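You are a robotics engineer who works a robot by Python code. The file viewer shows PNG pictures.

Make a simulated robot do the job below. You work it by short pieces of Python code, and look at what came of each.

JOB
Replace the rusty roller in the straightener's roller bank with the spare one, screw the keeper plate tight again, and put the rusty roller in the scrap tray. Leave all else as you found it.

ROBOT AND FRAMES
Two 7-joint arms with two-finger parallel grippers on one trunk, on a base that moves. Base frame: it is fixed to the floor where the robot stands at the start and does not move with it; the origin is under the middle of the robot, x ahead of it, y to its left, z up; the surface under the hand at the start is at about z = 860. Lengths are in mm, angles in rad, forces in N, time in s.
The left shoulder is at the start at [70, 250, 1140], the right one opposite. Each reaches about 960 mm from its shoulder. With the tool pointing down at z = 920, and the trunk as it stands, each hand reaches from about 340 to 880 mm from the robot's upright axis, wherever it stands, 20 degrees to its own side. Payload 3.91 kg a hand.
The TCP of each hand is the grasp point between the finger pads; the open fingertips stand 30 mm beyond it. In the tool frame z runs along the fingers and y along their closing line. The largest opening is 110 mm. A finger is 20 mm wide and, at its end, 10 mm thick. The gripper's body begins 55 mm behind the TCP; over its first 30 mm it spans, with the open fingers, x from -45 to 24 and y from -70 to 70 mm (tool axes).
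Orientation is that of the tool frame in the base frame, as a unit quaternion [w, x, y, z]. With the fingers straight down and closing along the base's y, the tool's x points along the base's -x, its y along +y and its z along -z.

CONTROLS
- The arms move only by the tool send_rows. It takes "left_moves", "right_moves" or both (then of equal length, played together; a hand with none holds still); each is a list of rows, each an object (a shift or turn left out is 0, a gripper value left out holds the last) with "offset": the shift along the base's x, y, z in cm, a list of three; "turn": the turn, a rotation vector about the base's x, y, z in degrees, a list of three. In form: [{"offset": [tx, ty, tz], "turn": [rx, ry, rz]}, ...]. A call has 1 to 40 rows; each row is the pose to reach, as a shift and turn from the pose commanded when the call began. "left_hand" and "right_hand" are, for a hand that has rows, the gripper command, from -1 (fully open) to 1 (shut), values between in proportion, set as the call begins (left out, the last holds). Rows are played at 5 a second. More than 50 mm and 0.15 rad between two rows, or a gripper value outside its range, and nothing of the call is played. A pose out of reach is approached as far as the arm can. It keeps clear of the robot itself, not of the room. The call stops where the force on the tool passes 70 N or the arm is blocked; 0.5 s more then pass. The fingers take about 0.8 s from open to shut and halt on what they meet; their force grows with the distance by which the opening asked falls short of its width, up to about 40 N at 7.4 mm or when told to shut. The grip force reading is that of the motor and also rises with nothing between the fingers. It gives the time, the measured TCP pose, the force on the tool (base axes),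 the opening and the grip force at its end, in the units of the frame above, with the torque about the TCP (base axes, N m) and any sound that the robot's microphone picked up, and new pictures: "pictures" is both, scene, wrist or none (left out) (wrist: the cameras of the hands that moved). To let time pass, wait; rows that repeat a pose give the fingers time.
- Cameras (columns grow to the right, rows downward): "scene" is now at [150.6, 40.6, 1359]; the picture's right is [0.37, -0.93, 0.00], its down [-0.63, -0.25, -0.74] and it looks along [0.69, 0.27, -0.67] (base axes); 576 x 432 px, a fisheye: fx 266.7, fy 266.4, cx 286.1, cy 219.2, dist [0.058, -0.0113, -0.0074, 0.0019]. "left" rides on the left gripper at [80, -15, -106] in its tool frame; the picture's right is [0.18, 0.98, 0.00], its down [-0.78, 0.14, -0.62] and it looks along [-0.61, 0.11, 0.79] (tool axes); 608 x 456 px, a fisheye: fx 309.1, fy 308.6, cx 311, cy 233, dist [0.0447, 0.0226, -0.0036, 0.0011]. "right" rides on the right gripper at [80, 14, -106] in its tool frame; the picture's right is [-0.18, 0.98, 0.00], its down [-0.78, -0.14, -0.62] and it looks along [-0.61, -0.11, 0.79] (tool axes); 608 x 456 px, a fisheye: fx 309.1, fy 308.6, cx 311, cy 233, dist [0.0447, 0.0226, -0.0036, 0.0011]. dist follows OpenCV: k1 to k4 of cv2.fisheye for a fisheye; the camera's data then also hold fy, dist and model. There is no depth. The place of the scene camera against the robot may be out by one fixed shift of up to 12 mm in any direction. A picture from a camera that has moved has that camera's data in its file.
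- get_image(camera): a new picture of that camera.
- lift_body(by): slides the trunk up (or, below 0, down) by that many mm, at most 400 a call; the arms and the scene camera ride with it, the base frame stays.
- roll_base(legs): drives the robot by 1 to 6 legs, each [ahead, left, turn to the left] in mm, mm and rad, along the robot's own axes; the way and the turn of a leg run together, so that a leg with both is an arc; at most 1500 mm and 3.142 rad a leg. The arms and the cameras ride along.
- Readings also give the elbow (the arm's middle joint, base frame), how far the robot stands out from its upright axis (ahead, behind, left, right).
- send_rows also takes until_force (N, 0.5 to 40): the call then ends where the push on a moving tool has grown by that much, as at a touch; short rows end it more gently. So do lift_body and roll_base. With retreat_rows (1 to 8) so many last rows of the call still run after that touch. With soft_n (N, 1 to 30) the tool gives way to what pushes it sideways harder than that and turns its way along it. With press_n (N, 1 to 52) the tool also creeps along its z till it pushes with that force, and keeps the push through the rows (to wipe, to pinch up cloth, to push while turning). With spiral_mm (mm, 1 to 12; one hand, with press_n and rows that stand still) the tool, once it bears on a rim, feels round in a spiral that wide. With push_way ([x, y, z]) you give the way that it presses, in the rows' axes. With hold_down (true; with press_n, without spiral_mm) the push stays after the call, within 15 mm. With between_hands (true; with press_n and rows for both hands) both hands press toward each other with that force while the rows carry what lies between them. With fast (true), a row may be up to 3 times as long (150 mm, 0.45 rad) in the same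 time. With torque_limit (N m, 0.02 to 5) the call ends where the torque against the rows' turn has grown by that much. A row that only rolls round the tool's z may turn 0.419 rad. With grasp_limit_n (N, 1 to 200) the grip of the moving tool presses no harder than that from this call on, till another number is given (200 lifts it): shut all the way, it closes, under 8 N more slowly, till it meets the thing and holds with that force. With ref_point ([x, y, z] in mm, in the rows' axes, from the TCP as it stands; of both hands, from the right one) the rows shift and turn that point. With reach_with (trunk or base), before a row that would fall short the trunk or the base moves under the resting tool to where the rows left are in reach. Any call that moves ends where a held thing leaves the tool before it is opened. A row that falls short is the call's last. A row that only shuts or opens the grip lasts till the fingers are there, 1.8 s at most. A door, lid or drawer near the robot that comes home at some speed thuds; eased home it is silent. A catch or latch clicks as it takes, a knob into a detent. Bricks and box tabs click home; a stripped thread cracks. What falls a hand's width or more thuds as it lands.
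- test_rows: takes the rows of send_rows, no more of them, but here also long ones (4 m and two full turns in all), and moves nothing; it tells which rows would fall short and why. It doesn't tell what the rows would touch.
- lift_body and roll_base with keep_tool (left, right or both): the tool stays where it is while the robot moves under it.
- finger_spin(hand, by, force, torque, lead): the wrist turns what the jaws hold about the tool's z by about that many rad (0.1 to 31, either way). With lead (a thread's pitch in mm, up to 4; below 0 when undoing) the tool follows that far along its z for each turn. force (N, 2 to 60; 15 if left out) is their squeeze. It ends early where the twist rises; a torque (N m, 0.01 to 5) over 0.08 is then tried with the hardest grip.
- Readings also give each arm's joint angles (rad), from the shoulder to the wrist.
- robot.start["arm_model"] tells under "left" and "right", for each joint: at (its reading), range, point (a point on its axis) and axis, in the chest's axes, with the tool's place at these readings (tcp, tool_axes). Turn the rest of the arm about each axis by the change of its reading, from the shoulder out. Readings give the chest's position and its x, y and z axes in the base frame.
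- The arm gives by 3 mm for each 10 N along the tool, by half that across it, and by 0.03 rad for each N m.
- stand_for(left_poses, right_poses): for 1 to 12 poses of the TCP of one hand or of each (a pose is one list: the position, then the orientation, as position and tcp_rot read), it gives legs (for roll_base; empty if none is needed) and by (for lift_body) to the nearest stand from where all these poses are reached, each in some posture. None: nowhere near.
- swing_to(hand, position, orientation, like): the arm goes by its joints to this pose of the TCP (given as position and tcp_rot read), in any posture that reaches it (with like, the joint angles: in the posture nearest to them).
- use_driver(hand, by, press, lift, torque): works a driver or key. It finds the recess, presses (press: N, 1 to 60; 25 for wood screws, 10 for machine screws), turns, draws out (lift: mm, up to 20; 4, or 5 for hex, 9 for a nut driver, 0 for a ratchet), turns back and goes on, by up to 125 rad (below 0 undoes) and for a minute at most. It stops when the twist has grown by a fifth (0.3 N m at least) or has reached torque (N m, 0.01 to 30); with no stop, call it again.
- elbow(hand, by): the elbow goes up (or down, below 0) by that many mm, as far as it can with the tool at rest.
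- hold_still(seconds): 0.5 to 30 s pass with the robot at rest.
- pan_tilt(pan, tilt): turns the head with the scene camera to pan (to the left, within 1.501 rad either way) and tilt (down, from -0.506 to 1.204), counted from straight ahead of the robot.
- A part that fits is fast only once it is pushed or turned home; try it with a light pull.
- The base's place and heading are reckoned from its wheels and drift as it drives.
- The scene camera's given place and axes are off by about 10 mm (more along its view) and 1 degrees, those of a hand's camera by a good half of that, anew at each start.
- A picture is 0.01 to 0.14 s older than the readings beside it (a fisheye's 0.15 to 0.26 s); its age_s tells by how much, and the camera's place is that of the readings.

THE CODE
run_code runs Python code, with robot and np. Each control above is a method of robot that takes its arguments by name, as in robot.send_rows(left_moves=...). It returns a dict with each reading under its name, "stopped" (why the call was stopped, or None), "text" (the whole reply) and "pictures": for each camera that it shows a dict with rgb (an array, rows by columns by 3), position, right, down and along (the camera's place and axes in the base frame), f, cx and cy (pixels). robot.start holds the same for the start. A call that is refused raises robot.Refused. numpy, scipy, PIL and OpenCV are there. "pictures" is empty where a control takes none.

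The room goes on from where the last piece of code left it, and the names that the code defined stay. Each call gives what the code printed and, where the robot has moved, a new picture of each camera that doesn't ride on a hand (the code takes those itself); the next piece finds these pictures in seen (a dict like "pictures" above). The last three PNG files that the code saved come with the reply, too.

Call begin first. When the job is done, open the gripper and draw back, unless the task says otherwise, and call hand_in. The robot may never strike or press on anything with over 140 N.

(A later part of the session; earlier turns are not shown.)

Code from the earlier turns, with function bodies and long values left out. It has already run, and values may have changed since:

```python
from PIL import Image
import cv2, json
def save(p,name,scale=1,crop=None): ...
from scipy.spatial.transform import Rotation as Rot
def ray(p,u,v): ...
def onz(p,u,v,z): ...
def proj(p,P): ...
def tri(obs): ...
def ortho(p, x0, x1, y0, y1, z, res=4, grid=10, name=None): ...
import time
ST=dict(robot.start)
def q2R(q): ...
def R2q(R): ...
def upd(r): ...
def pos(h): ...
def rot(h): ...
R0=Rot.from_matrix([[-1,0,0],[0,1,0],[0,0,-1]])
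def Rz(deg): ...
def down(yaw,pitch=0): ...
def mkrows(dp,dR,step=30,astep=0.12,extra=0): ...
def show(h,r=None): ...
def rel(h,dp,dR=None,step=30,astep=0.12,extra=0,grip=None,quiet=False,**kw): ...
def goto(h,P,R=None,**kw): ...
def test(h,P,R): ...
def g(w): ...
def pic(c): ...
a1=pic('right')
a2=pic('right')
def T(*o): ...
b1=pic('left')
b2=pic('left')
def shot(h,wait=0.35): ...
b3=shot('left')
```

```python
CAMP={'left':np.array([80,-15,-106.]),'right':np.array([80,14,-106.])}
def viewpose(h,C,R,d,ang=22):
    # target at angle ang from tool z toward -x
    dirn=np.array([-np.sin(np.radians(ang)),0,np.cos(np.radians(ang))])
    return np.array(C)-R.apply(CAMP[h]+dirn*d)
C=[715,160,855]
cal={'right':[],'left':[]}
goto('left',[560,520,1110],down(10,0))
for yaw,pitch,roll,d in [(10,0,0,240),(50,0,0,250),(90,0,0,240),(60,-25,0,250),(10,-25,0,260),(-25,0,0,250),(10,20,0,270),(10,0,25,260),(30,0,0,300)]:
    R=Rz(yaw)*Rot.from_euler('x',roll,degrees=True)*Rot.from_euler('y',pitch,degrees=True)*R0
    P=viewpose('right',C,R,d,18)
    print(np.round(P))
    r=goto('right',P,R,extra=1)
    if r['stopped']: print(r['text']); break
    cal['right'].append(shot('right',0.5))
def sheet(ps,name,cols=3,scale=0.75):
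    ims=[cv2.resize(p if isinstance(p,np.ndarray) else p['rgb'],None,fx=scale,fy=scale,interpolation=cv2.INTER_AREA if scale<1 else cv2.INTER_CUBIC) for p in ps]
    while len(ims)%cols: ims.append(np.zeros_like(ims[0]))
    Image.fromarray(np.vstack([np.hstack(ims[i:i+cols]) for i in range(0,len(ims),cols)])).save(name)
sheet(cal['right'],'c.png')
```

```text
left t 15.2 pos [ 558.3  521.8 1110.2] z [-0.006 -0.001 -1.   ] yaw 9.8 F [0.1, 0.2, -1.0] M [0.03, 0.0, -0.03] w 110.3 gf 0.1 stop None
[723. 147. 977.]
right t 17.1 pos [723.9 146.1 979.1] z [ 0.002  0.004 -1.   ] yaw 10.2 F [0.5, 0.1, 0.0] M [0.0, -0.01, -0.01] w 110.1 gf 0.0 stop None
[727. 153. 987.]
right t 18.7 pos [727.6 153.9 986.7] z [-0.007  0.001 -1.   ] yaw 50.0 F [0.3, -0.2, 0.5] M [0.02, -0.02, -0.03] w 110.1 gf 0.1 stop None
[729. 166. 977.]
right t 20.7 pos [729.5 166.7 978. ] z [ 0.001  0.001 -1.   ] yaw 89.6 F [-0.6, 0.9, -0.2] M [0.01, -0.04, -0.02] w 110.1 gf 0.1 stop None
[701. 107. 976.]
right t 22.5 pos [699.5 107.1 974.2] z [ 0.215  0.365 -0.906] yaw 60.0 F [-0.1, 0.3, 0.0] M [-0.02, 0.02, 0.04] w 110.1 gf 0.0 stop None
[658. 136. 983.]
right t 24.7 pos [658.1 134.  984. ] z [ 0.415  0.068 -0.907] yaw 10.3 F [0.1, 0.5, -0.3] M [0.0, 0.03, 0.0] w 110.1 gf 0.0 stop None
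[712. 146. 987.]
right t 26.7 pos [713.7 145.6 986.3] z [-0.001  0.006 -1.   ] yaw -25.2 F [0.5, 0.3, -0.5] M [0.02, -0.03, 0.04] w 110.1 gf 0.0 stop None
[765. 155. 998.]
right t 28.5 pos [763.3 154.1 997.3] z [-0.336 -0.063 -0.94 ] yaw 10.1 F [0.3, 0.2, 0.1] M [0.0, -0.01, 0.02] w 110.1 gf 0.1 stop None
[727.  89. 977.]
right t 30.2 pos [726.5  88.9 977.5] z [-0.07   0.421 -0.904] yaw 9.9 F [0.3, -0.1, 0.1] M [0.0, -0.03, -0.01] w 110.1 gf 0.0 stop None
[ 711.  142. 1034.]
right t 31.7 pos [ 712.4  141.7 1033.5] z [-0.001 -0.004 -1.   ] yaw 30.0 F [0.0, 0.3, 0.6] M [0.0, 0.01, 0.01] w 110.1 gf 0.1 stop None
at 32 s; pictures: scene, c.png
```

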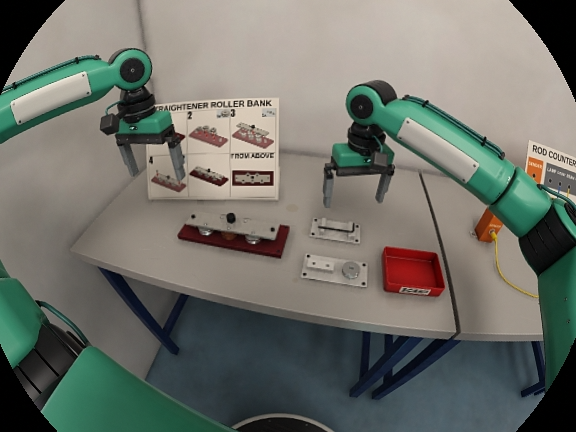

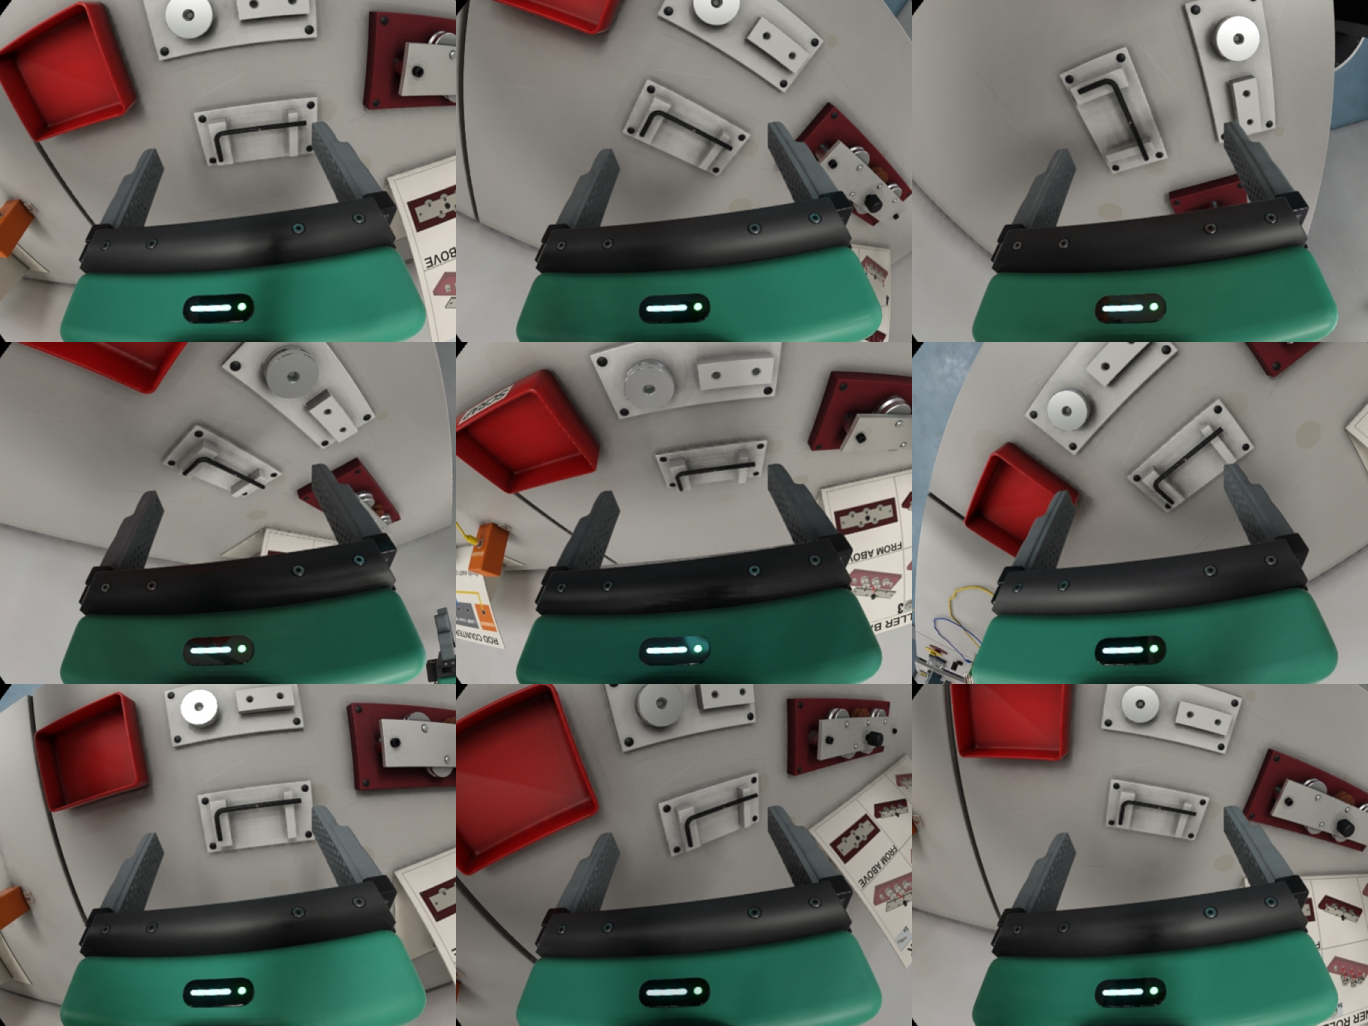

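```python
goto('right',[600,-150,1090],down(10))
for yaw,pitch,roll,d in [(10,0,0,300),(10,0,0,240),(-30,0,0,250),(-70,0,0,240),(-50,-25,0,250),(10,-25,0,260),(45,0,0,250),(10,20,0,270),(0,0,-25,280)]:
    R=Rz(yaw)*Rot.from_euler('x',roll,degrees=True)*Rot.from_euler('y',pitch,degrees=True)*R0
    P=viewpose('left',[700,160,855],R,d,18)
    r=goto('left',P,R,extra=1)
    if r['stopped']: print(r['text']); break
    cal['left'].append(shot('left',0.5))
sheet(cal['left'],'c.png'); print(ST['left_elbow'],ST['left_joint angles'])
```

```text
right t 34.5 pos [ 600.4 -150.8 1089.9] z [ 0.006  0.003 -1.   ] yaw 10.0 F [-0.2, 0.1, 0.0] M [0.01, -0.02, -0.02] w 110.1 gf 0.1 stop None
left t 38.0 pos [ 672.2  207.5 1042.4] z [ 0.002 -0.002 -1.   ] yaw 10.2 F [0.6, -0.1, 0.2] M [0.03, 0.01, -0.01] w 110.3 gf 0.0 stop None
left t 39.1 pos [ 671.5  209.2 1039.4] z [ 0.002 -0.002 -1.   ] yaw 10.2 F [-0.4, -1.0, -0.5] M [-0.01, 0.02, 0.0] w 110.3 gf 0.0 stop None
left t 39.6 pos [ 671.5  208.5 1037. ] z [ 0.005 -0.008 -1.   ] yaw 8.7 F [0.1, -1.1, 0.7] M [-0.02, 0.02, -0.02] w 110.3 gf 0.1 stop None
left t 40.0 pos [ 674.9  206.9 1034.6] z [ 0.004 -0.01  -1.   ] yaw 5.7 F [-0.9, 1.1, 0.1] M [-0.02, -0.02, -0.02] w 110.3 gf 0.1 stop None
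left t 42.4 pos [673.6 210.6 974.8] z [ 0.27  -0.323 -0.907] yaw -50.2 F [0.4, 0.4, 0.0] M [0.03, 0.01, 0.02] w 110.3 gf 0.1 stop None
left t 44.3 pos [647.2 176.5 982.4] z [ 0.423 -0.029 -0.906] yaw -4.3 F [0.3, 1.1, 0.6] M [0.0, 0.01, -0.01] w 110.3 gf 0.1 stop None
left t 44.8 pos [649.8 179.7 983.1] z [ 0.403 -0.026 -0.915] yaw -1.1 F [0.2, 0.0, 0.4] M [0.01, 0.02, 0.01] w 110.3 gf 0.0 stop None
left t 45.5 pos [656.3 181.3 985.3] z [ 0.352 -0.025 -0.936] yaw -0.3 F [0.1, 0.2, -0.1] M [0.01, 0.02, -0.02] w 110.3 gf 0.0 stop None
left t 47.0 pos [693.6 241.2 994.1] z [ 0.001 -0.425 -0.905] yaw 0.2 F [0.1, 0.7, 0.4] M [0.0, -0.01, 0.0] w 110.3 gf 0.0 stop None
[448.0, 597.7, 1234.7] [-1.164, 2.361, 1.121, 1.766, 2.135, -1.033, 0.791]
at 47 s; pictures: scene, c.png
```

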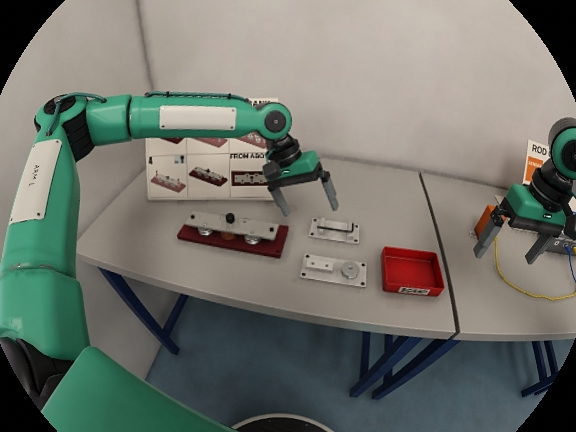

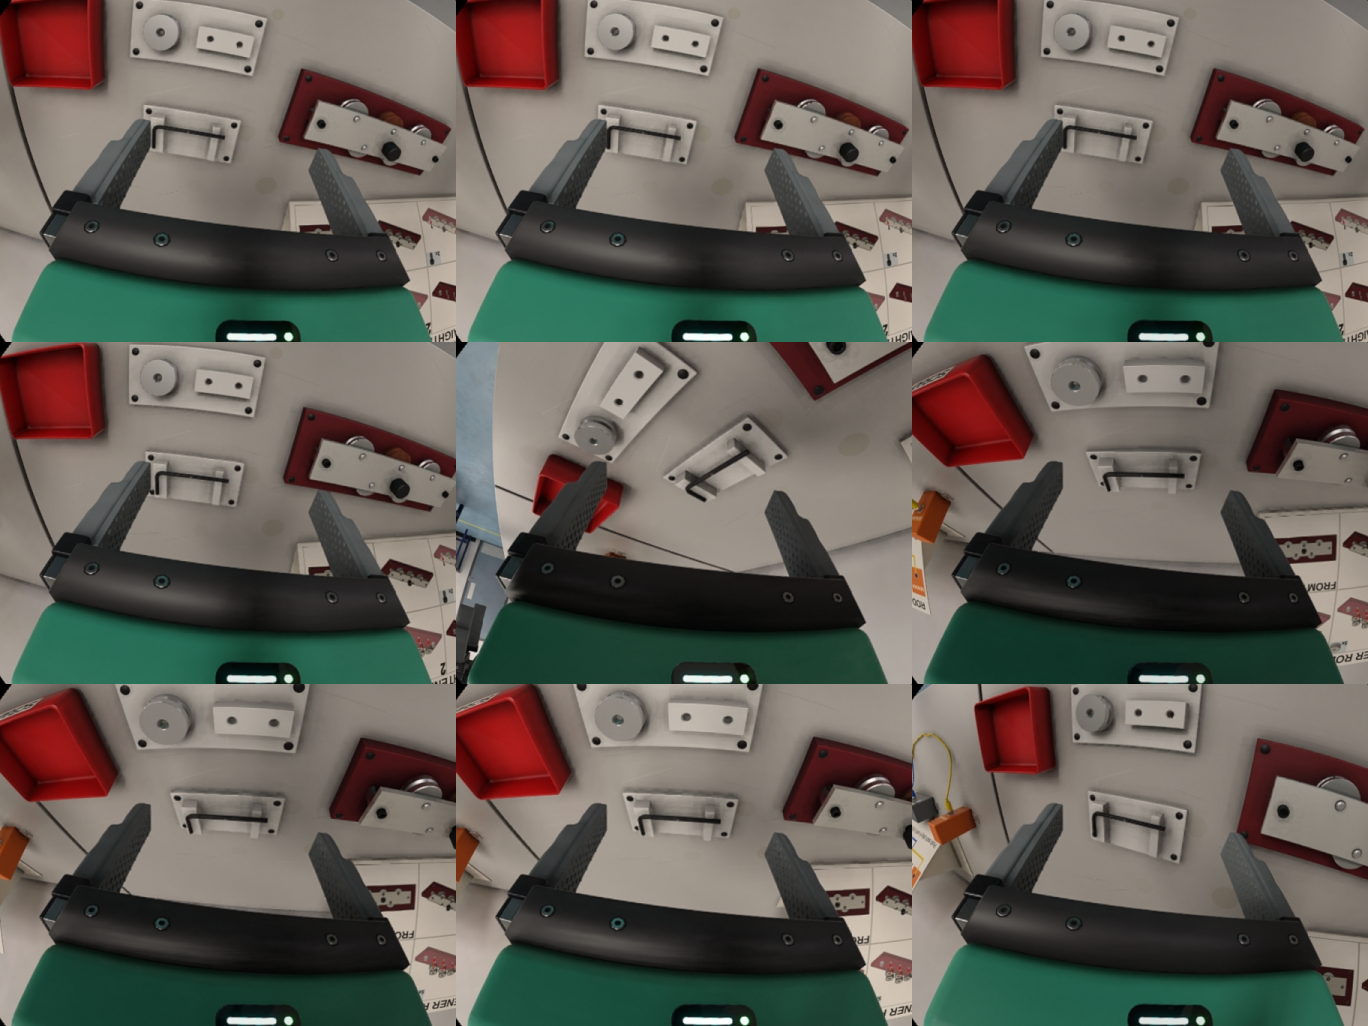

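```python
AM=robot.start['arm_model']
def fk(h,q,full=False):
    m=AM[h]; Rm=np.eye(3); t=np.zeros(3); pts=[];axs=[]
    for i in range(7):
        a=np.array(m['axis'][i]); a=a/np.linalg.norm(a); p0=np.array(m['point'][i])
        pts.append(Rm@p0+t); axs.append(Rm@a)
        Ri=Rot.from_rotvec(a*(q[i]-m['at'][i])).as_matrix()
        t=Rm@(p0-Ri@p0)+t; Rm=Rm@Ri
    Cm=np.array(ST['chest axes']).T; c=np.array(ST['chest position'])
    P=Cm@(Rm@np.array(m['tcp'])+t)+c; Rt=Cm@Rm@np.array(m['tool_axes']).T
    if full: return P,Rt,[Cm@p+c for p in pts],[Cm@a for a in axs]
    return P,Rt
for h in('left','right'):
    P,Rt=fk(h,ST[h+'_joint angles']); print(P,pos(h),np.degrees((Rot.from_matrix(Rt)*rot(h).inv()).as_rotvec()))
from scipy.optimize import least_squares
def iks(h,P,R,n=30,seed=0,q0=None,w=0.0):
    rg=np.array(AM[h]['range']); rs=np.random.RandomState(seed); out=[]
    for k in range(n):
        s=rs.uniform(rg[:,0]+.1,rg[:,1]-.1) if q0 is None else np.clip(q0,rg[:,0]+.03,rg[:,1]-.03)
        def f(q):
            p,Rt=fk(h,q); return np.r_[(p-P)/100,(Rot.from_matrix(Rt)*R.inv()).as_rotvec(),1e-3*(q-s)]
        o=least_squares(f,s,bounds=(rg[:,0]+.02,rg[:,1]-.02),max_nfev=60)
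        if np.linalg.norm(o.fun[:6])<5e-3:
            q=o.x; mg=np.minimum(q-rg[:,0],rg[:,1]-q); out.append((mg[:6].min(),q,fk(h,q,True)[2][3]))
    out.sort(key=lambda a:-a[0]); return out
for P in([670,320,960],[630,535,960],[640,170,900]):
    print(P)
    for m,q,e in iks('left',np.array(P),down(10),16)[:8]: print('  %.2f'%m,np.round(q,2),np.round(e))
print(r['text'])
```

```text
[690.63406289 239.28869053 997.54024547] [693.6 241.2 994.1] [-0.00599449 -0.19065366  0.09822977]
[ 595.89233208 -154.88469263 1092.97154792] [ 598.3 -152.7 1090.2] [ 0.21895612 -0.22588341 -0.02552052]
[670, 320, 960]
  0.40 [ 1.59  0.87 -1.55  1.84 -1.54  1.6  -1.99] [ 447.  616. 1137.]
  0.18 [ 1.29  0.82 -1.14  1.84  1.44 -1.83  1.14] [ 450.  604. 1057.]
  0.15 [ 1.26  0.81 -1.1   1.84 -1.72  1.86 -2.  ] [ 451.  601. 1049.]
  0.15 [ 1.25  0.81 -1.1   1.84 -1.72  1.86 -2.  ] [ 451.  601. 1048.]
  0.02 [-0.86  2.55  0.62  1.84 -1.06  1.01 -2.16] [ 438.  539. 1339.]
  0.02 [ 1.11  0.74 -0.89  1.84  1.32 -1.99  1.11] [ 452.  582. 1005.]
  0.02 [ 1.11  0.74 -0.89  1.84 -1.82  1.99 -2.03] [ 452.  582. 1005.]
[630, 535, 960]
  0.29 [ 1.25  1.27 -1.13  1.82 -1.63  1.72 -2.44] [ 304.  702. 1096.]
  0.17 [ 0.97  1.21 -0.77  1.82  1.43 -1.84  0.69] [ 309.  694. 1054.]
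  0.16 [ 0.96  1.2  -0.76  1.82 -1.72  1.84 -2.45] [ 310.  694. 1053.]
  0.10 [ 2.33 -0.09  2.46  1.82  0.76  0.82  2.29] [ 473.  302. 1392.]
  0.04 [ 1.23 -0.35  1.11  1.82  1.82  1.97  1.97] [ 534.  205. 1010.]
  0.02 [ 0.77  1.09 -0.47  1.82 -1.83  1.99 -2.48] [ 320.  676. 1005.]
  0.02 [ 0.77  1.09 -0.47  1.82  1.31 -1.99  0.66] [ 320.  676. 1005.]
  0.02 [ 1.32 -0.38  1.22  1.82 -1.4  -1.88 -1.19] [ 538.  193. 1042.]
[640, 170, 900]
  0.63 [ 1.67  0.55 -1.8   1.85 -1.54  1.38 -1.67] [ 523.  515. 1160.]
  0.33 [ 1.34  0.55 -1.39  1.85 -1.74  1.68 -1.69] [ 515.  517. 1054.]
  0.14 [ 1.15  0.5  -1.14  1.85 -1.88  1.86 -1.74] [504. 499. 989.]
  0.12 [ 1.12  0.49 -1.11  1.85  1.24 -1.89  1.4 ] [502. 496. 981.]
  0.02 [ 1.03  0.44 -0.99  1.85  1.15 -1.99  1.36] [493. 479. 948.]
  0.02 [ 1.03  0.44 -0.99  1.85 -1.99  1.99 -1.79] [493. 479. 948.]
time_s: 47.0
left_position: [693.6, 241.2, 994.1]
left_tcp_rot: [0.0, -0.002, 0.976, -0.218]
left_ft_force: [0.1, 0.7, 0.4]
left_moment: [0.0, -0.01, 0.0]
left_gripper_width: 110.3
left_grasp_force: 0.0
left_joint angles: [-1.164, 2.361, 1.121, 1.766, 2.135, -1.033, 0.791]
left_elbow: [448.0, 597.7, 1234.7]
right_position: [598.3, -152.7, 1090.2]
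right_tcp_rot: [0.003, -0.087, 0.996, 0.001]
right_ft_force: [-0.6, 0.0, 0.6]
right_moment: [0.0, 0.01, -0.04]
right_gripper_width: 110.1
right_grasp_force: 0.1
right_joint angles: [1.766, 0.885, -1.381, 1.991, 1.822, -1.819, 0.97]
right_elbow: [428.9, -470.2, 1185.2]
left joints allow a turn about the tool's z of: [3.665, -2.443]
trunk travel left (down, up): [-563.0, 377.0]
robot x, y, heading: [98.7, 78.0, -0.002]
stands out: [652.0, 290.0, 602.0, 622.0]
chest position: [103.3, 78.5, 1128.8]
chest axes: [[1.0, -0.0057, -0.0038], [0.0057, 1.0, 0.0001], [0.0038, -0.0001, 1.0]]
head pan, tilt: [0.375, 0.737]
at 47 s; pictures: none, as the robot has not moved
```

```python
_rel=rel
def rel(h,dp,dR=None,**kw):
    p0=pos(h); Rr=rot(h)
    r=_rel(h,dp,dR,**kw)
    if 'ref_point' not in kw and not any(k in kw for k in('until_force','press_n','torque_limit','soft_n')):
        e=np.linalg.norm(pos(h)-p0-np.array(dp)); ea=((dR if dR is not None else Rot.identity())*Rr*rot(h).inv()).magnitude()
        if e>6 or ea>0.04:
            print('!!! SHORT',round(e,1),round(ea,3)); print(r['text']); raise RuntimeError('short')
    return r
goto('left',[600,330,1120],Rz(0)*Rot.from_euler('x',-20,degrees=True)*R0)
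def swingplan(h,P,R,like):
    s=iks(h,np.array(P),R,1,q0=np.array(like))
    q1=s[0][1]; q0=np.array(ST[h+'_joint angles']); print('q0',q0,'q1',np.round(q1,2))
    for t in np.linspace(0,1,9):
        p,Rt,pts,_=fk(h,q0+(q1-q0)*t,True); print(np.round(p),np.round(Rt[:,2],2),'elbow',np.round(pts[3]))
    return q1
q1=swingplan('left',[580,330,1100],down(10),[1.7,0.9,-1.6,2.0,1.6,-1.8,1.15])
```

```text
left t 49.4 pos [ 599.4  331.  1120.3] z [-0.001 -0.341 -0.94 ] yaw 0.2 F [-0.2, -0.4, 0.3] M [0.01, -0.01, -0.03] w 110.3 gf 0.3 stop None
q0 [-0.709  2.142  0.969  1.958  2.267 -1.307  0.792] q1 [ 1.84  0.97 -1.44  2.03  1.87 -1.81  1.29]
[ 595.  330. 1123.] [ 0.   -0.34 -0.94] elbow [ 330.  654. 1297.]
[ 579.  425. 1136.] [ 0.09 -0.3  -0.95] elbow [ 253.  686. 1286.]
[ 554.  489. 1128.] [ 0.14 -0.33 -0.94] elbow [ 199.  710. 1244.]
[ 538.  515. 1102.] [ 0.14 -0.39 -0.91] elbow [ 178.  724. 1186.]
[ 539.  504. 1075.] [ 0.1  -0.45 -0.89] elbow [ 195.  727. 1130.]
[ 552.  464. 1060.] [ 0.03 -0.47 -0.88] elbow [ 241.  720. 1095.]
[ 566.  411. 1061.] [-0.03 -0.41 -0.91] elbow [ 304.  703. 1093.]
[ 576.  362. 1076.] [-0.05 -0.25 -0.97] elbow [ 365.  677. 1129.]
[ 580.  330. 1100.] [ 0. -0. -1.] elbow [ 406.  644. 1197.]
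at 49 s; pictures: scene
```

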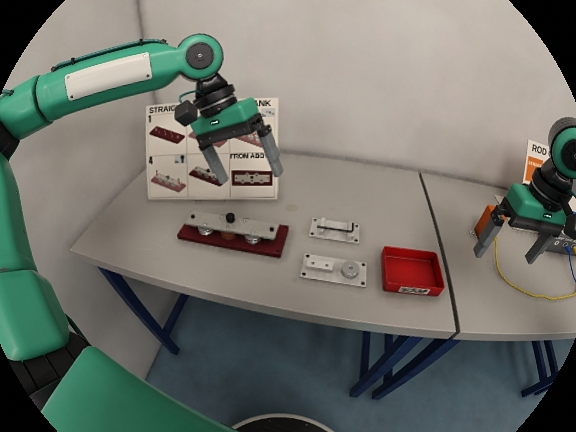

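```python
r=upd(robot.swing_to(hand='left',position=[580,330,1100],orientation=R2q(down(10)),like=[float(a) for a in q1])); show('left',r); print(ST['left_joint angles'],ST['left_elbow'])
cal['left']=[cal['left'][i] for i in (0,4,5,8)]
for yaw,pitch,roll,d in [(10,0,0,240),(-30,0,0,250),(-70,0,0,240),(-20,20,0,270),(10,0,0,260),(45,0,0,250),(85,0,0,250),(10,20,0,270)]:
    R=Rz(yaw)*Rot.from_euler('x',roll,degrees=True)*Rot.from_euler('y',pitch,degrees=True)*R0
    P=viewpose('left',[690,160,855],R,d,18)
    r=goto('left',P,R,extra=1)
    if r['stopped']: print(r['text']); break
    cal['left'].append(shot('left',0.5))
sheet(cal['left'][3:],'c.png'); print(ST['left_elbow'],ST['left_joint angles'])
```

```text
left t 56.1 pos [ 579.2  330.5 1100.4] z [-0.     0.002 -1.   ] yaw 10.2 F [-0.8, 0.0, 0.0] M [-0.02, -0.01, -0.02] w 110.3 gf 0.1 stop None
[1.922, 0.969, -1.522, 2.04, 1.902, -1.777, 1.295] [402.2, 644.1, 1209.8]
left t 58.9 pos [692.1 176.  977.2] z [-0.002 -0.004 -1.   ] yaw 9.6 F [0.1, -1.0, 0.5] M [0.0, -0.01, -0.02] w 110.3 gf 0.2 stop None
left t 60.5 pos [703.3 170.1 985.4] z [-0.002  0.001 -1.   ] yaw -30.0 F [0.8, -0.6, 0.2] M [-0.03, 0.01, 0.0] w 110.3 gf 0.1 stop None
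left t 62.0 pos [705.9 161.5 978.6] z [-0.001 -0.002 -1.   ] yaw -69.8 F [-0.6, 0.3, 0.6] M [-0.01, -0.01, 0.02] w 110.3 gf 0.1 stop None
left t 64.1 pos [739.7 157.7 997. ] z [-0.325  0.121 -0.938] yaw -20.0 F [-0.1, 0.3, 0.4] M [0.0, 0.0, 0.05] w 110.3 gf 0.1 stop None
left t 65.9 pos [686.1 173.4 997.7] z [ 0.008 -0.001 -1.   ] yaw 10.1 F [-0.1, 0.1, 0.3] M [0.02, -0.01, 0.02] w 110.3 gf 0.1 stop None
left t 67.5 pos [682.3 173.2 987. ] z [-0.005  0.002 -1.   ] yaw 45.0 F [0.5, 0.1, -0.4] M [0.0, -0.01, -0.01] w 110.3 gf 0.1 stop None
left t 69.3 pos [674.7 164.6 986.3] z [ 0.     0.006 -1.   ] yaw 85.0 F [0.3, -0.7, -1.6] M [0.01, 0.01, 0.0] w 110.3 gf 0.1 stop None
left t 72.2 pos [735.5 181.  997.4] z [-0.344 -0.065 -0.937] yaw 9.7 F [0.4, 0.0, -0.1] M [-0.03, -0.01, -0.01] w 110.3 gf 0.0 stop None
[543.9, 465.9, 1169.6] [1.686, 0.408, -1.625, 1.285, 1.988, -1.758, 1.084]
at 72 s; pictures: scene, c.png
```

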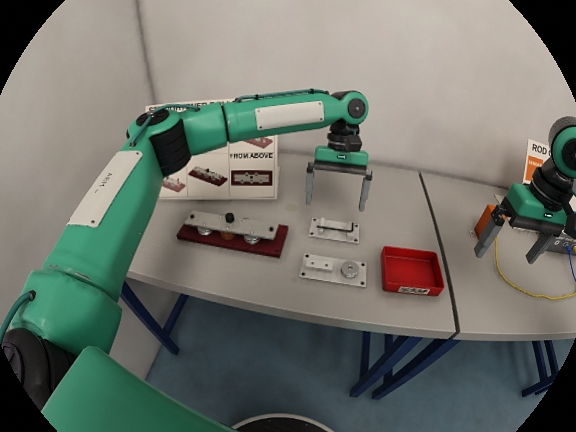

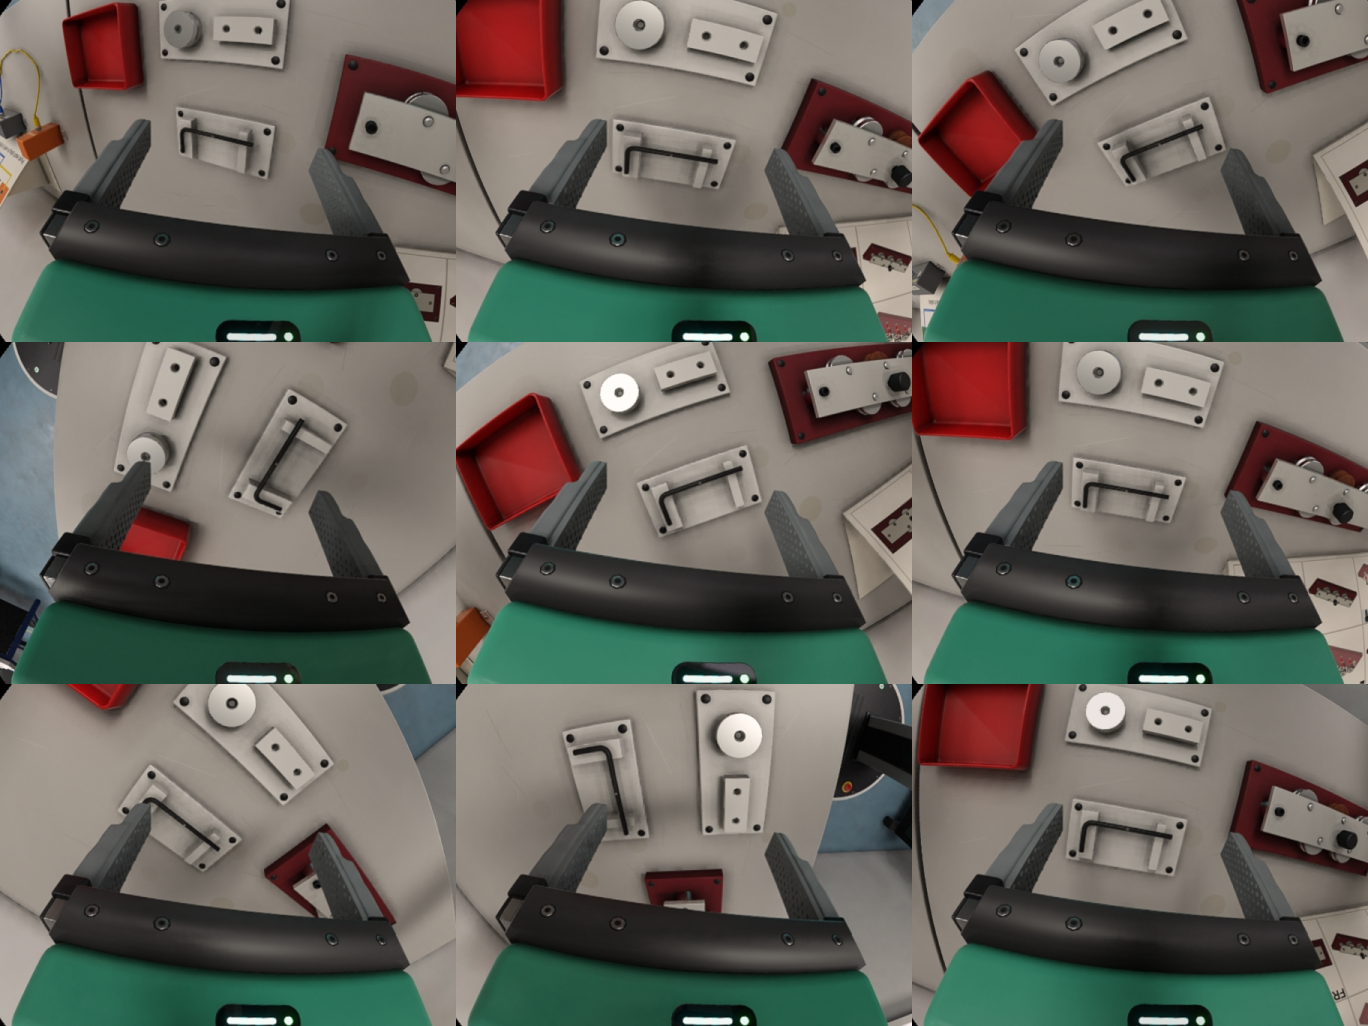

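```python
from scipy import ndimage as ndi
B0=np.array([[746.5,112.3,854],[801.4,121.3,854],[728.5,226,854],[783.5,235,854],[672.7,79.7,854],[651,217,854],[619,71,854],[597,208,854]],float)
def blob(p,P,rad=3.7,search=12):
    uv=proj(p,P); 
    if not(8<uv[0]<600 and 6<uv[1]<300): return None
    gry=p['rgb'].astype(float).mean(2)
    dist=np.linalg.norm(P-p['position']); rp=rad*309/dist
    W=int(search+rp+5); u0,v0=int(uv[0]),int(uv[1])
    x0,y0=max(0,u0-W),max(0,v0-W); sub=gry[y0:v0+W+1,x0:u0+W+1]
    bg=np.percentile(sub,70); lo=sub.min(); th=lo+(bg-lo)*0.5
    lab,n=ndi.label(sub<th); best=None
    for i in range(1,n+1):
        m=lab==i; A=m.sum()
        if not(0.35*np.pi*rp**2<A<1.6*np.pi*rp**2): continue
        if m[0].any() or m[-1].any() or m[:,0].any() or m[:,-1].any(): continue
        md=ndi.binary_dilation(m,iterations=1); w=np.clip((bg*0.85-sub)/(bg*0.85-lo*1.3),0,1)*md
        cy,cx=ndi.center_of_mass(w); c=np.array([cx+x0,cy+y0]); d=np.linalg.norm(c-uv)
        if d<search and(best is None or d<best[0]): best=(d,c)
    return None if best is None else best[1]
CORR={'left':np.zeros(6),'right':np.zeros(6)}
def fix(p,c=None):
    if 'raw' in p: p=p['raw']
    c=CORR[p['hand']] if c is None else c
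    M=np.array([p['right'],p['down'],p['along']]).T
    U,_,Vt=np.linalg.svd(M); M=U@Vt
    q=dict(p); q['position']=np.array(p['position'])+M@c[:3]; M2=M@Rot.from_rotvec(c[3:]).as_matrix()
    q['right'],q['down'],q['along']=M2.T; q['raw']=p
    return q
B=B0.copy()
for it in range(3):
    obs=[]
    for h in cal:
        for i,p in enumerate(cal[h]):
            pf=fix(p)
            for j in range(8):
                c=blob(pf,B[j],search=12 if it==0 else 5)
                if c is not None: obs.append((h,i,j,c))
    def res(x):
        cs={'left':x[:6],'right':x[6:12]}; Bx=x[12:].reshape(-1,3)
        pf={h:[fix(p,cs[h]) for p in cal[h]] for h in cal}
        return np.concatenate([proj(pf[h][i],Bx[j])-c for h,i,j,c in obs])
    o=least_squares(res,np.r_[CORR['left'],CORR['right'],B.ravel()],loss='soft_l1',f_scale=0.5,x_scale='jac')
    CORR={'left':o.x[:6],'right':o.x[6:12]}; B=o.x[12:].reshape(-1,3)
    print(len(obs),np.sqrt(np.mean(o.fun**2)),np.round(CORR['left'],4),np.round(CORR['right'],4))
print(np.round(B,2))
E=o.fun.reshape(-1,2)
for h in cal:
    for i in range(len(cal[h])):
        k=[n for n,ob in enumerate(obs) if ob[0]==h and ob[1]==i]
        print(h,i,len(k),np.round(E[k].mean(0),2),np.round(E[k].std(0),2))
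```

```text
117 1.6818428449626315 [-3.6065 -1.1401 -1.841  -0.007   0.019  -0.0134] [-4.20500e+00 -9.85200e-01 -1.15338e+01 -1.63000e-02  2.36000e-02
  6.00000e-04]
119 1.3005040610227483 [-2.1258 -1.2439  1.1883 -0.0059  0.0106 -0.0065] [-3.5063e+00 -2.0578e+00 -9.4561e+00 -1.7100e-02  1.8500e-02  7.9000e-03]
121 1.3041931737963024 [-2.1371 -0.6364  1.2586 -0.0037  0.0111 -0.0085] [-1.7285e+00 -2.1429e+00 -9.4135e+00 -1.7800e-02  1.3500e-02  4.1000e-03]
[[742.65 114.37 864.48]
 [796.85 122.88 864.86]
 [724.08 229.2  864.67]
 [778.45 238.25 864.93]
 [669.25  81.81 864.39]
 [647.23 216.75 864.4 ]
 [615.2   72.72 864.27]
 [592.8  207.32 865.61]]
right 0 6 [-0.95 -0.6 ] [0.17 0.29]
right 1 7 [-1.24  1.66] [1.44 1.42]
right 2 5 [ 0.57 -0.88] [0.63 0.57]
right 3 7 [-1.93 -0.36] [0.56 0.23]
right 4 7 [1.95 0.19] [0.6  0.24]
right 5 6 [-0.78  0.15] [0.84 0.21]
right 6 7 [ 0.16 -0.06] [0.53 0.22]
right 7 6 [0.12 0.77] [0.25 0.47]
right 8 7 [ 1.27 -0.1 ] [0.37 0.4 ]
left 0 6 [-0.5  -0.19] [0.24 0.23]
left 1 6 [-0.04 -0.62] [0.16 0.38]
left 2 6 [-0.19  1.59] [0.34 0.42]
left 3 6 [ 0.48 -0.97] [0.33 0.6 ]
left 4 6 [-1.67 -1.38] [0.35 0.17]
left 5 2 [ 2.58 -1.15] [1.93 2.68]
left 6 2 [3.81 1.04] [0.3  2.06]
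left 7 7 [-0.61  0.25] [0.22 0.21]
left 8 7 [0.77 1.25] [0.27 0.18]
left 9 3 [-3.04  0.88] [1.22 2.54]
left 10 5 [0.25 0.62] [0.29 0.26]
left 11 7 [ 1.38 -0.95] [0.95 0.84]
at 72 s; pictures: none, as the robot has not moved
```

```python
views=[(h,i) for h in cal for i in range(len(cal[h]))]
def pert(p,d):
    # d: world shift (3) and world rotation (3) about the wrist
    q=dict(p); Rm=Rot.from_rotvec(d[3:]); c=p['tp']+p['tR'].apply([0,0,-190])
    q['position']=c+Rm.apply(p['position']-c)+d[:3]
    for k in('right','down','along'): q[k]=Rm.apply(p[k])
    return q
def res2(x,ret=False):
    cs={'left':x[:6],'right':x[6:12]}; Bx=x[12:36].reshape(-1,3); D=x[36:].reshape(-1,6)
    pf={v:pert(fix(cal[v[0]][v[1]],cs[v[0]]),D[k]) for k,v in enumerate(views)}
    if ret: return pf
    return np.r_[np.concatenate([proj(pf[(h,i)],Bx[j])-c for h,i,j,c in obs])/0.2,(D/[.8,.8,.8,.003,.003,.003]).ravel(),x[:12]/([4,4,4,.008,.008,.008]*2)]
x=np.r_[CORR['left'],CORR['right'],B.ravel(),np.zeros(6*len(views))]
for it in range(2):
    o=least_squares(res2,x,loss='soft_l1',x_scale='jac',max_nfev=25); x=o.x
    pf=res2(x,True); B=x[12:36].reshape(-1,3)
    print(len(obs),np.sqrt(np.mean(o.fun[:2*len(obs)]**2))*0.2,np.round(x[:6],4),np.round(x[6:12],4))
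    if it==0:
        obs=[(h,i,j,c) for (h,i) in views for j in range(8) for c in [blob(pf[(h,i)],B[j],search=3)] if c is not None]
CORR={'left':x[:6],'right':x[6:12]}
np.set_printoptions(suppress=True,linewidth=150)
print(np.round(B,2)); print(np.round(x[36:].reshape(-1,6)*[1,1,1,1000,1000,1000],1))
def toolcam(p):
    q=dict(p); Ri=p['tR'].inv(); q['position']=Ri.apply(p['position']-p['tp'])
    for k in('right','down','along'): q[k]=Ri.apply(p[k])
    return q
ims=[]
for h in cal:
    p=toolcam(fix(cal[h][-1])); print(h,np.round(p['position'],1))
    im=cv2.resize(p['rgb'],None,fx=3,fy=3,interpolation=cv2.INTER_CUBIC)
    for s in(-1,1):
        for xx in(-10,10):
            for zz in(30,20,10,0,-10):
                u=(proj(p,[xx,s*55.1,zz])+0.5)*3-0.5; cv2.circle(im,(int(u[0]),int(u[1])),2,(255,0,0),-1)
    ims.append(im[400:1000,300:1600])
Image.fromarray(np.vstack(ims)).save('f.png')
```

```text
121 0.12394245749407068 [-2.2696 -0.9184  1.4728 -0.0043  0.0112 -0.0071] [-1.1640e+00 -1.5478e+00 -9.2714e+00 -1.5500e-02  1.0900e-02  5.0000e-04]
135 0.11878479542354664 [-1.8223e+00 -1.4784e+00  5.6316e+00 -1.5000e-03  5.6000e-03 -6.5000e-03] [ 1.2859e+00 -1.1085e+00 -5.5539e+00 -9.0000e-03  9.0000e-04  9.0000e-04]
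[[741.91 114.32 864.66]
 [794.99 122.71 865.05]
 [724.06 227.33 864.3 ]
 [777.57 235.77 864.29]
 [669.62  82.55 864.8 ]
 [648.55 215.46 864.44]
 [616.23  74.14 864.87]
 [594.98 207.08 864.39]]
[[ -0.2  -0.2  -0.9  -2.6   0.5   1.3]
 [  0.5  -0.7   0.6  -0.1  -1.  -20.1]
 [ -0.2  -0.1  -2.7  -0.2   2.3   0.9]
 [  0.3  -1.4   0.2  -0.9   0.1  -0.9]
 [ -0.2   1.2   0.2   1.2  -1.    0.5]
 [  0.   -0.4   0.7  -1.    1.4  -1.1]
 [  0.1   0.2  -0.6   0.6   0.4   0.6]
 [  0.3   0.2   0.   -0.2  -1.5  -0.1]
 [ -0.4   0.5   0.3   2.9   0.5   1.3]
 [  0.3  -0.3  -0.5  -1.4  -0.2  -0. ]
 [ -0.3   0.1  -0.2  -0.3  -0.8   0.8]
 [  0.9   0.3   0.7  -0.2  -0.3  -2.6]
 [ -0.5   0.3   0.5   0.3   1.4  -2.4]
 [ -0.   -1.   -0.7  -2.    0.8  -1.8]
 [  0.7  -0.1  -1.7   1.3  -1.   54.7]
 [ -0.1   0.6   1.2   1.1  -0.3  55.8]
 [ -0.3  -0.4   0.1  -1.   -1.8  -2.4]
 [  0.    0.4   0.7   1.6  -1.8   1.7]
 [  0.7  -0.2   1.2  -0.9  -1.8 -39.6]
 [ -0.6   0.1  -0.4   0.   -0.6  -1.5]
 [ -0.7   0.5  -0.7   4.2   1.8   9.8]]
right [  84.1   14.9 -109.4]
left [  75.9  -15.4 -101.1]
at 72 s; pictures: f.png
```

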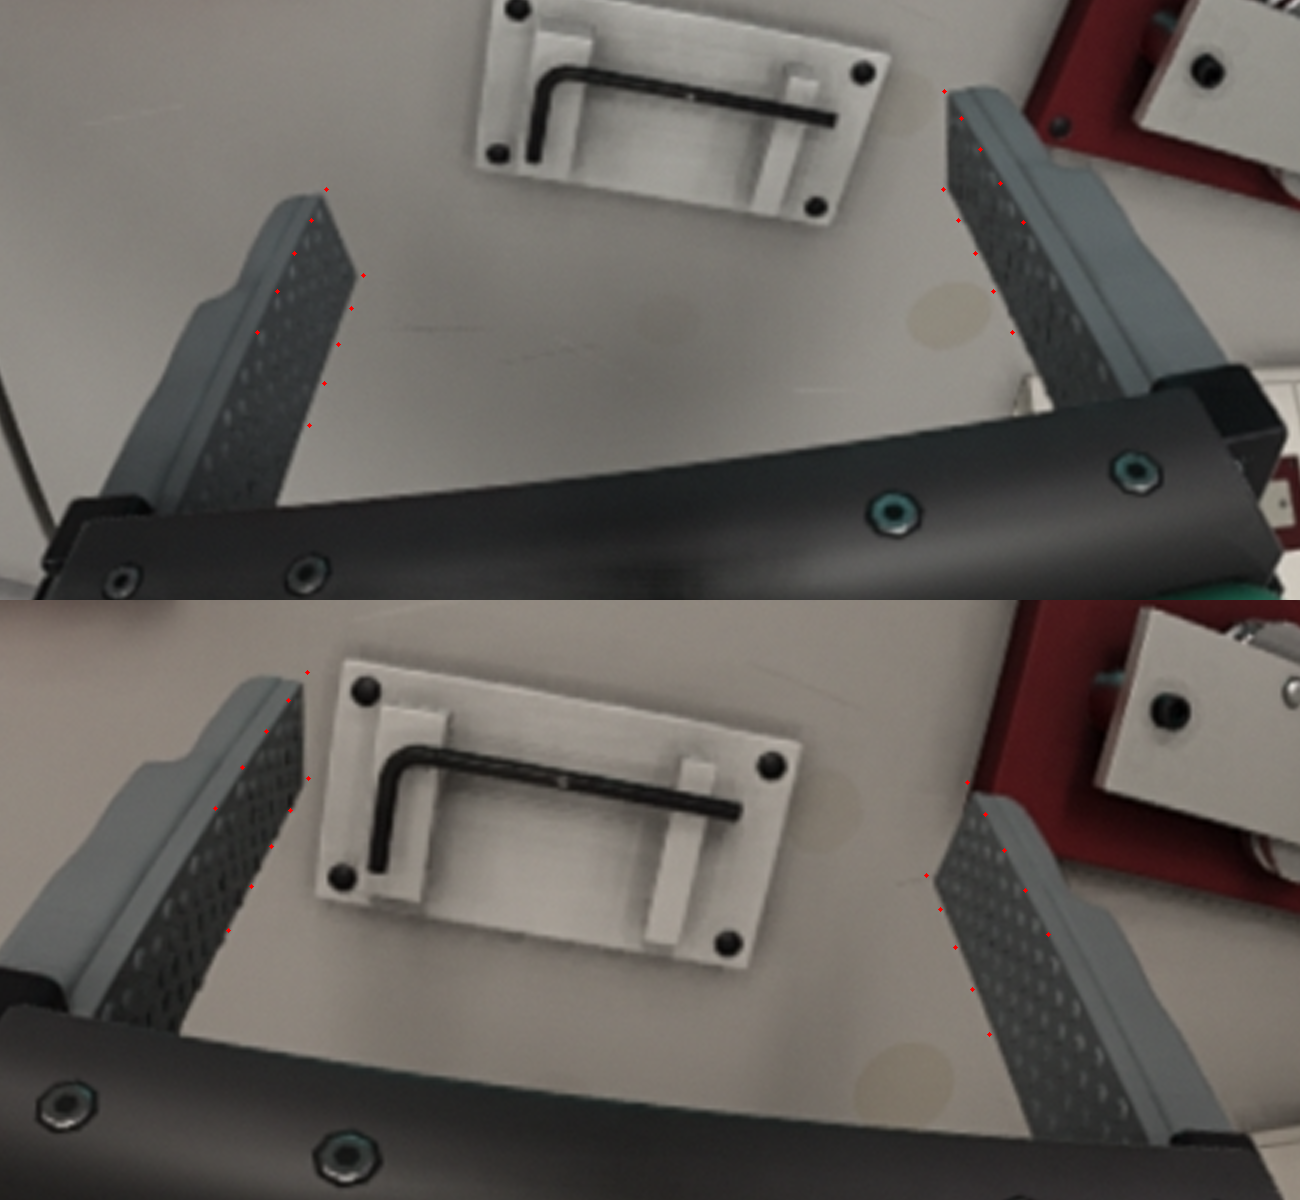

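```python
def hold(s=0.5):
    return upd(robot.hold_still(seconds=s))
def shot(h,wait=0.6):
    if wait: hold(wait)
    p=dict(pic(h)); p['tp']=pos(h).copy(); p['tR']=rot(h); p['hand']=h; p['q']=list(ST[h+'_joint angles']); p['w']=ST[h+'_gripper_width']
    return p
cal={'left':[],'right':[]}
for yaw,pitch,roll,d in [(10,20,0,260),(10,0,0,230),(-30,0,0,250),(-70,0,0,240),(-110,0,0,240),(-50,-20,0,260),(-20,20,0,270),(10,0,0,320),(45,0,0,250),(85,0,0,250),(40,0,-20,260),(10,-15,0,270)]:
    R=Rz(yaw)*Rot.from_euler('x',roll,degrees=True)*Rot.from_euler('y',pitch,degrees=True)*R0
    r=goto('left',viewpose('left',[690,160,860],R,d,18),R,quiet=True)
    cal['left'].append(shot('left'))
goto('left',[590,450,1080],down(10))
for yaw,pitch,roll,d in [(10,0,0,300),(10,0,0,230),(50,0,0,250),(90,0,0,240),(125,0,0,240),(60,-25,0,250),(10,-25,0,260),(-25,0,0,250),(-60,0,0,250),(10,20,0,270),(10,0,25,260),(30,0,0,300)]:
    R=Rz(yaw)*Rot.from_euler('x',roll,degrees=True)*Rot.from_euler('y',pitch,degrees=True)*R0
    r=goto('right',viewpose('right',[695,160,860],R,d,18),R,quiet=True)
    cal['right'].append(shot('right'))
show('right')
```

```text
left t 101.3 pos [ 589.1  451.9 1080.7] z [ 0.007 -0.005 -1.   ] yaw 10.0 F [0.6, 0.1, 0.6] M [0.01, 0.0, -0.01] w 110.3 gf 0.1 stop None
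right t 130.4 pos [ 690.7  138.8 1038.8] z [-0.002 -0.001 -1.   ] yaw 29.8 F [0.4, -0.2, 1.0] M [0.01, -0.01, 0.0] w 110.1 gf 0.1 stop None
at 130 s; pictures: scene
```

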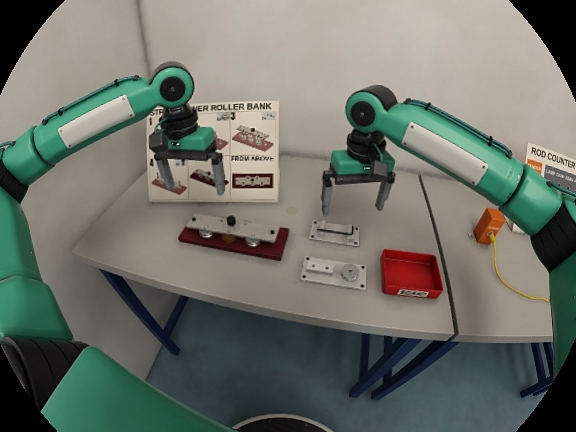

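```python
views=[(h,i) for h in cal for i in range(len(cal[h]))]
x=np.r_[CORR['left'],CORR['right'],B.ravel(),np.zeros(6*len(views))]
for it in range(2):
    pf=res2(x,True)
    obs=[(h,i,j,c) for (h,i) in views for j in range(8) for c in [blob(pf[(h,i)],B[j],search=7 if it==0 else 2)] if c is not None]
    o=least_squares(res2,x,loss='soft_l1',x_scale='jac',max_nfev=20); x=o.x; B=x[12:36].reshape(-1,3)
    print(len(obs),np.sqrt(np.mean(o.fun[:2*len(obs)]**2))*0.2,np.round(x[:6],4),np.round(x[6:12],4))
CORR={'left':x[:6],'right':x[6:12]}
print(np.round(B,2)); print(np.round(x[36:].reshape(-1,6)*[1,1,1,1000,1000,1000],1))
ims=[]
for h in cal:
    p=toolcam(fix(cal[h][-1])); print(h,np.round(p['position'],1))
    im=cv2.resize(p['rgb'],None,fx=3,fy=3,interpolation=cv2.INTER_CUBIC)
    for s in(-1,1):
        for xx in(-10,10):
            for zz in(30,20,10,0,-10):
                u=(proj(p,[xx,s*55.1,zz])+0.5)*3-0.5; cv2.circle(im,(int(u[0]),int(u[1])),2,(255,0,0),-1)
    ims.append(im[400:1000,300:1600])
Image.fromarray(np.vstack(ims)).save('f.png')
```

```text
170 0.1285740401340727 [-2.03   -1.229   6.6161 -0.0024  0.0049 -0.0068] [ 0.6631 -0.8022 -4.9828 -0.0099  0.001  -0.0002]
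171 0.12834164120133348 [-2.0245 -1.2287  6.6357 -0.0024  0.0049 -0.0067] [ 0.6867 -0.8115 -4.9642 -0.0099  0.0009 -0.0001]
[[741.96 113.96 865.76]
 [794.62 122.23 866.4 ]
 [724.26 226.33 865.35]
 [777.48 234.69 865.3 ]
 [670.17  82.35 865.75]
 [649.19 214.49 865.36]
 [617.07  74.02 865.83]
 [595.97 206.08 865.48]]
[[ 0.   0.3  0.1  2.  -0.1 -0. ]
 [-0.3 -0.1 -0.2 -0.8  2.4 -0.9]
 [ 0.4 -0.8 -0.4 -0.4 -0.4 -0.8]
 [ 0.1 -0.5  0.3 -0.4 -1.6  0.1]
 [ 1.3  0.3 -1.2 -1.2  1.4  0.8]
 [-0.  -0.3 -0.3  0.6 -1.3  0.9]
 [ 0.4 -0.7  0.  -1.5 -0.4 -1. ]
 [-0.3 -0.3  0.5 -1.   0.2  1.6]
 [-0.2 -0.1  0.5 -0.9  0.3 -0.2]
 [-0.5 -1.1 -0.8 -0.6  0.5 -0.5]
 [ 0.9  0.2  0.1 -0.7 -0.6  0.8]
 [-0.2  0.2  0.6 -0.6  0.2  0.5]
 [-0.1 -0.2 -0.5 -0.8 -0.   0.2]
 [ 0.1  0.2  0.5 -0.  -0.9 -0.5]
 [-0.4  0.1 -0.1  0.5  0.7  1.2]
 [ 0.2  0.1 -0.9  0.9 -1.1  1.2]
 [-0.1  0.9 -0.1  1.8 -0.3 -2.2]
 [ 0.7  0.3  0.2 -1.1 -0.1  0.4]
 [-0.4 -0.2  0.5  0.6 -1.7  0.5]
 [-0.   0.5  0.1  1.9  0.4  1.3]
 [-0.4  1.5  0.6  3.   2.4 -1.7]
 [ 0.4 -1.  -0.3 -1.1 -0.7 -1.3]
 [-0.3  0.2  0.5  0.5  0.1  0.4]
 [-0.2  0.6 -0.4  2.1  0.   0.5]]
left [ 77.5 -16.4 -99.2]
right [  82.4   12.9 -108.9]
at 130 s; pictures: f.png
```

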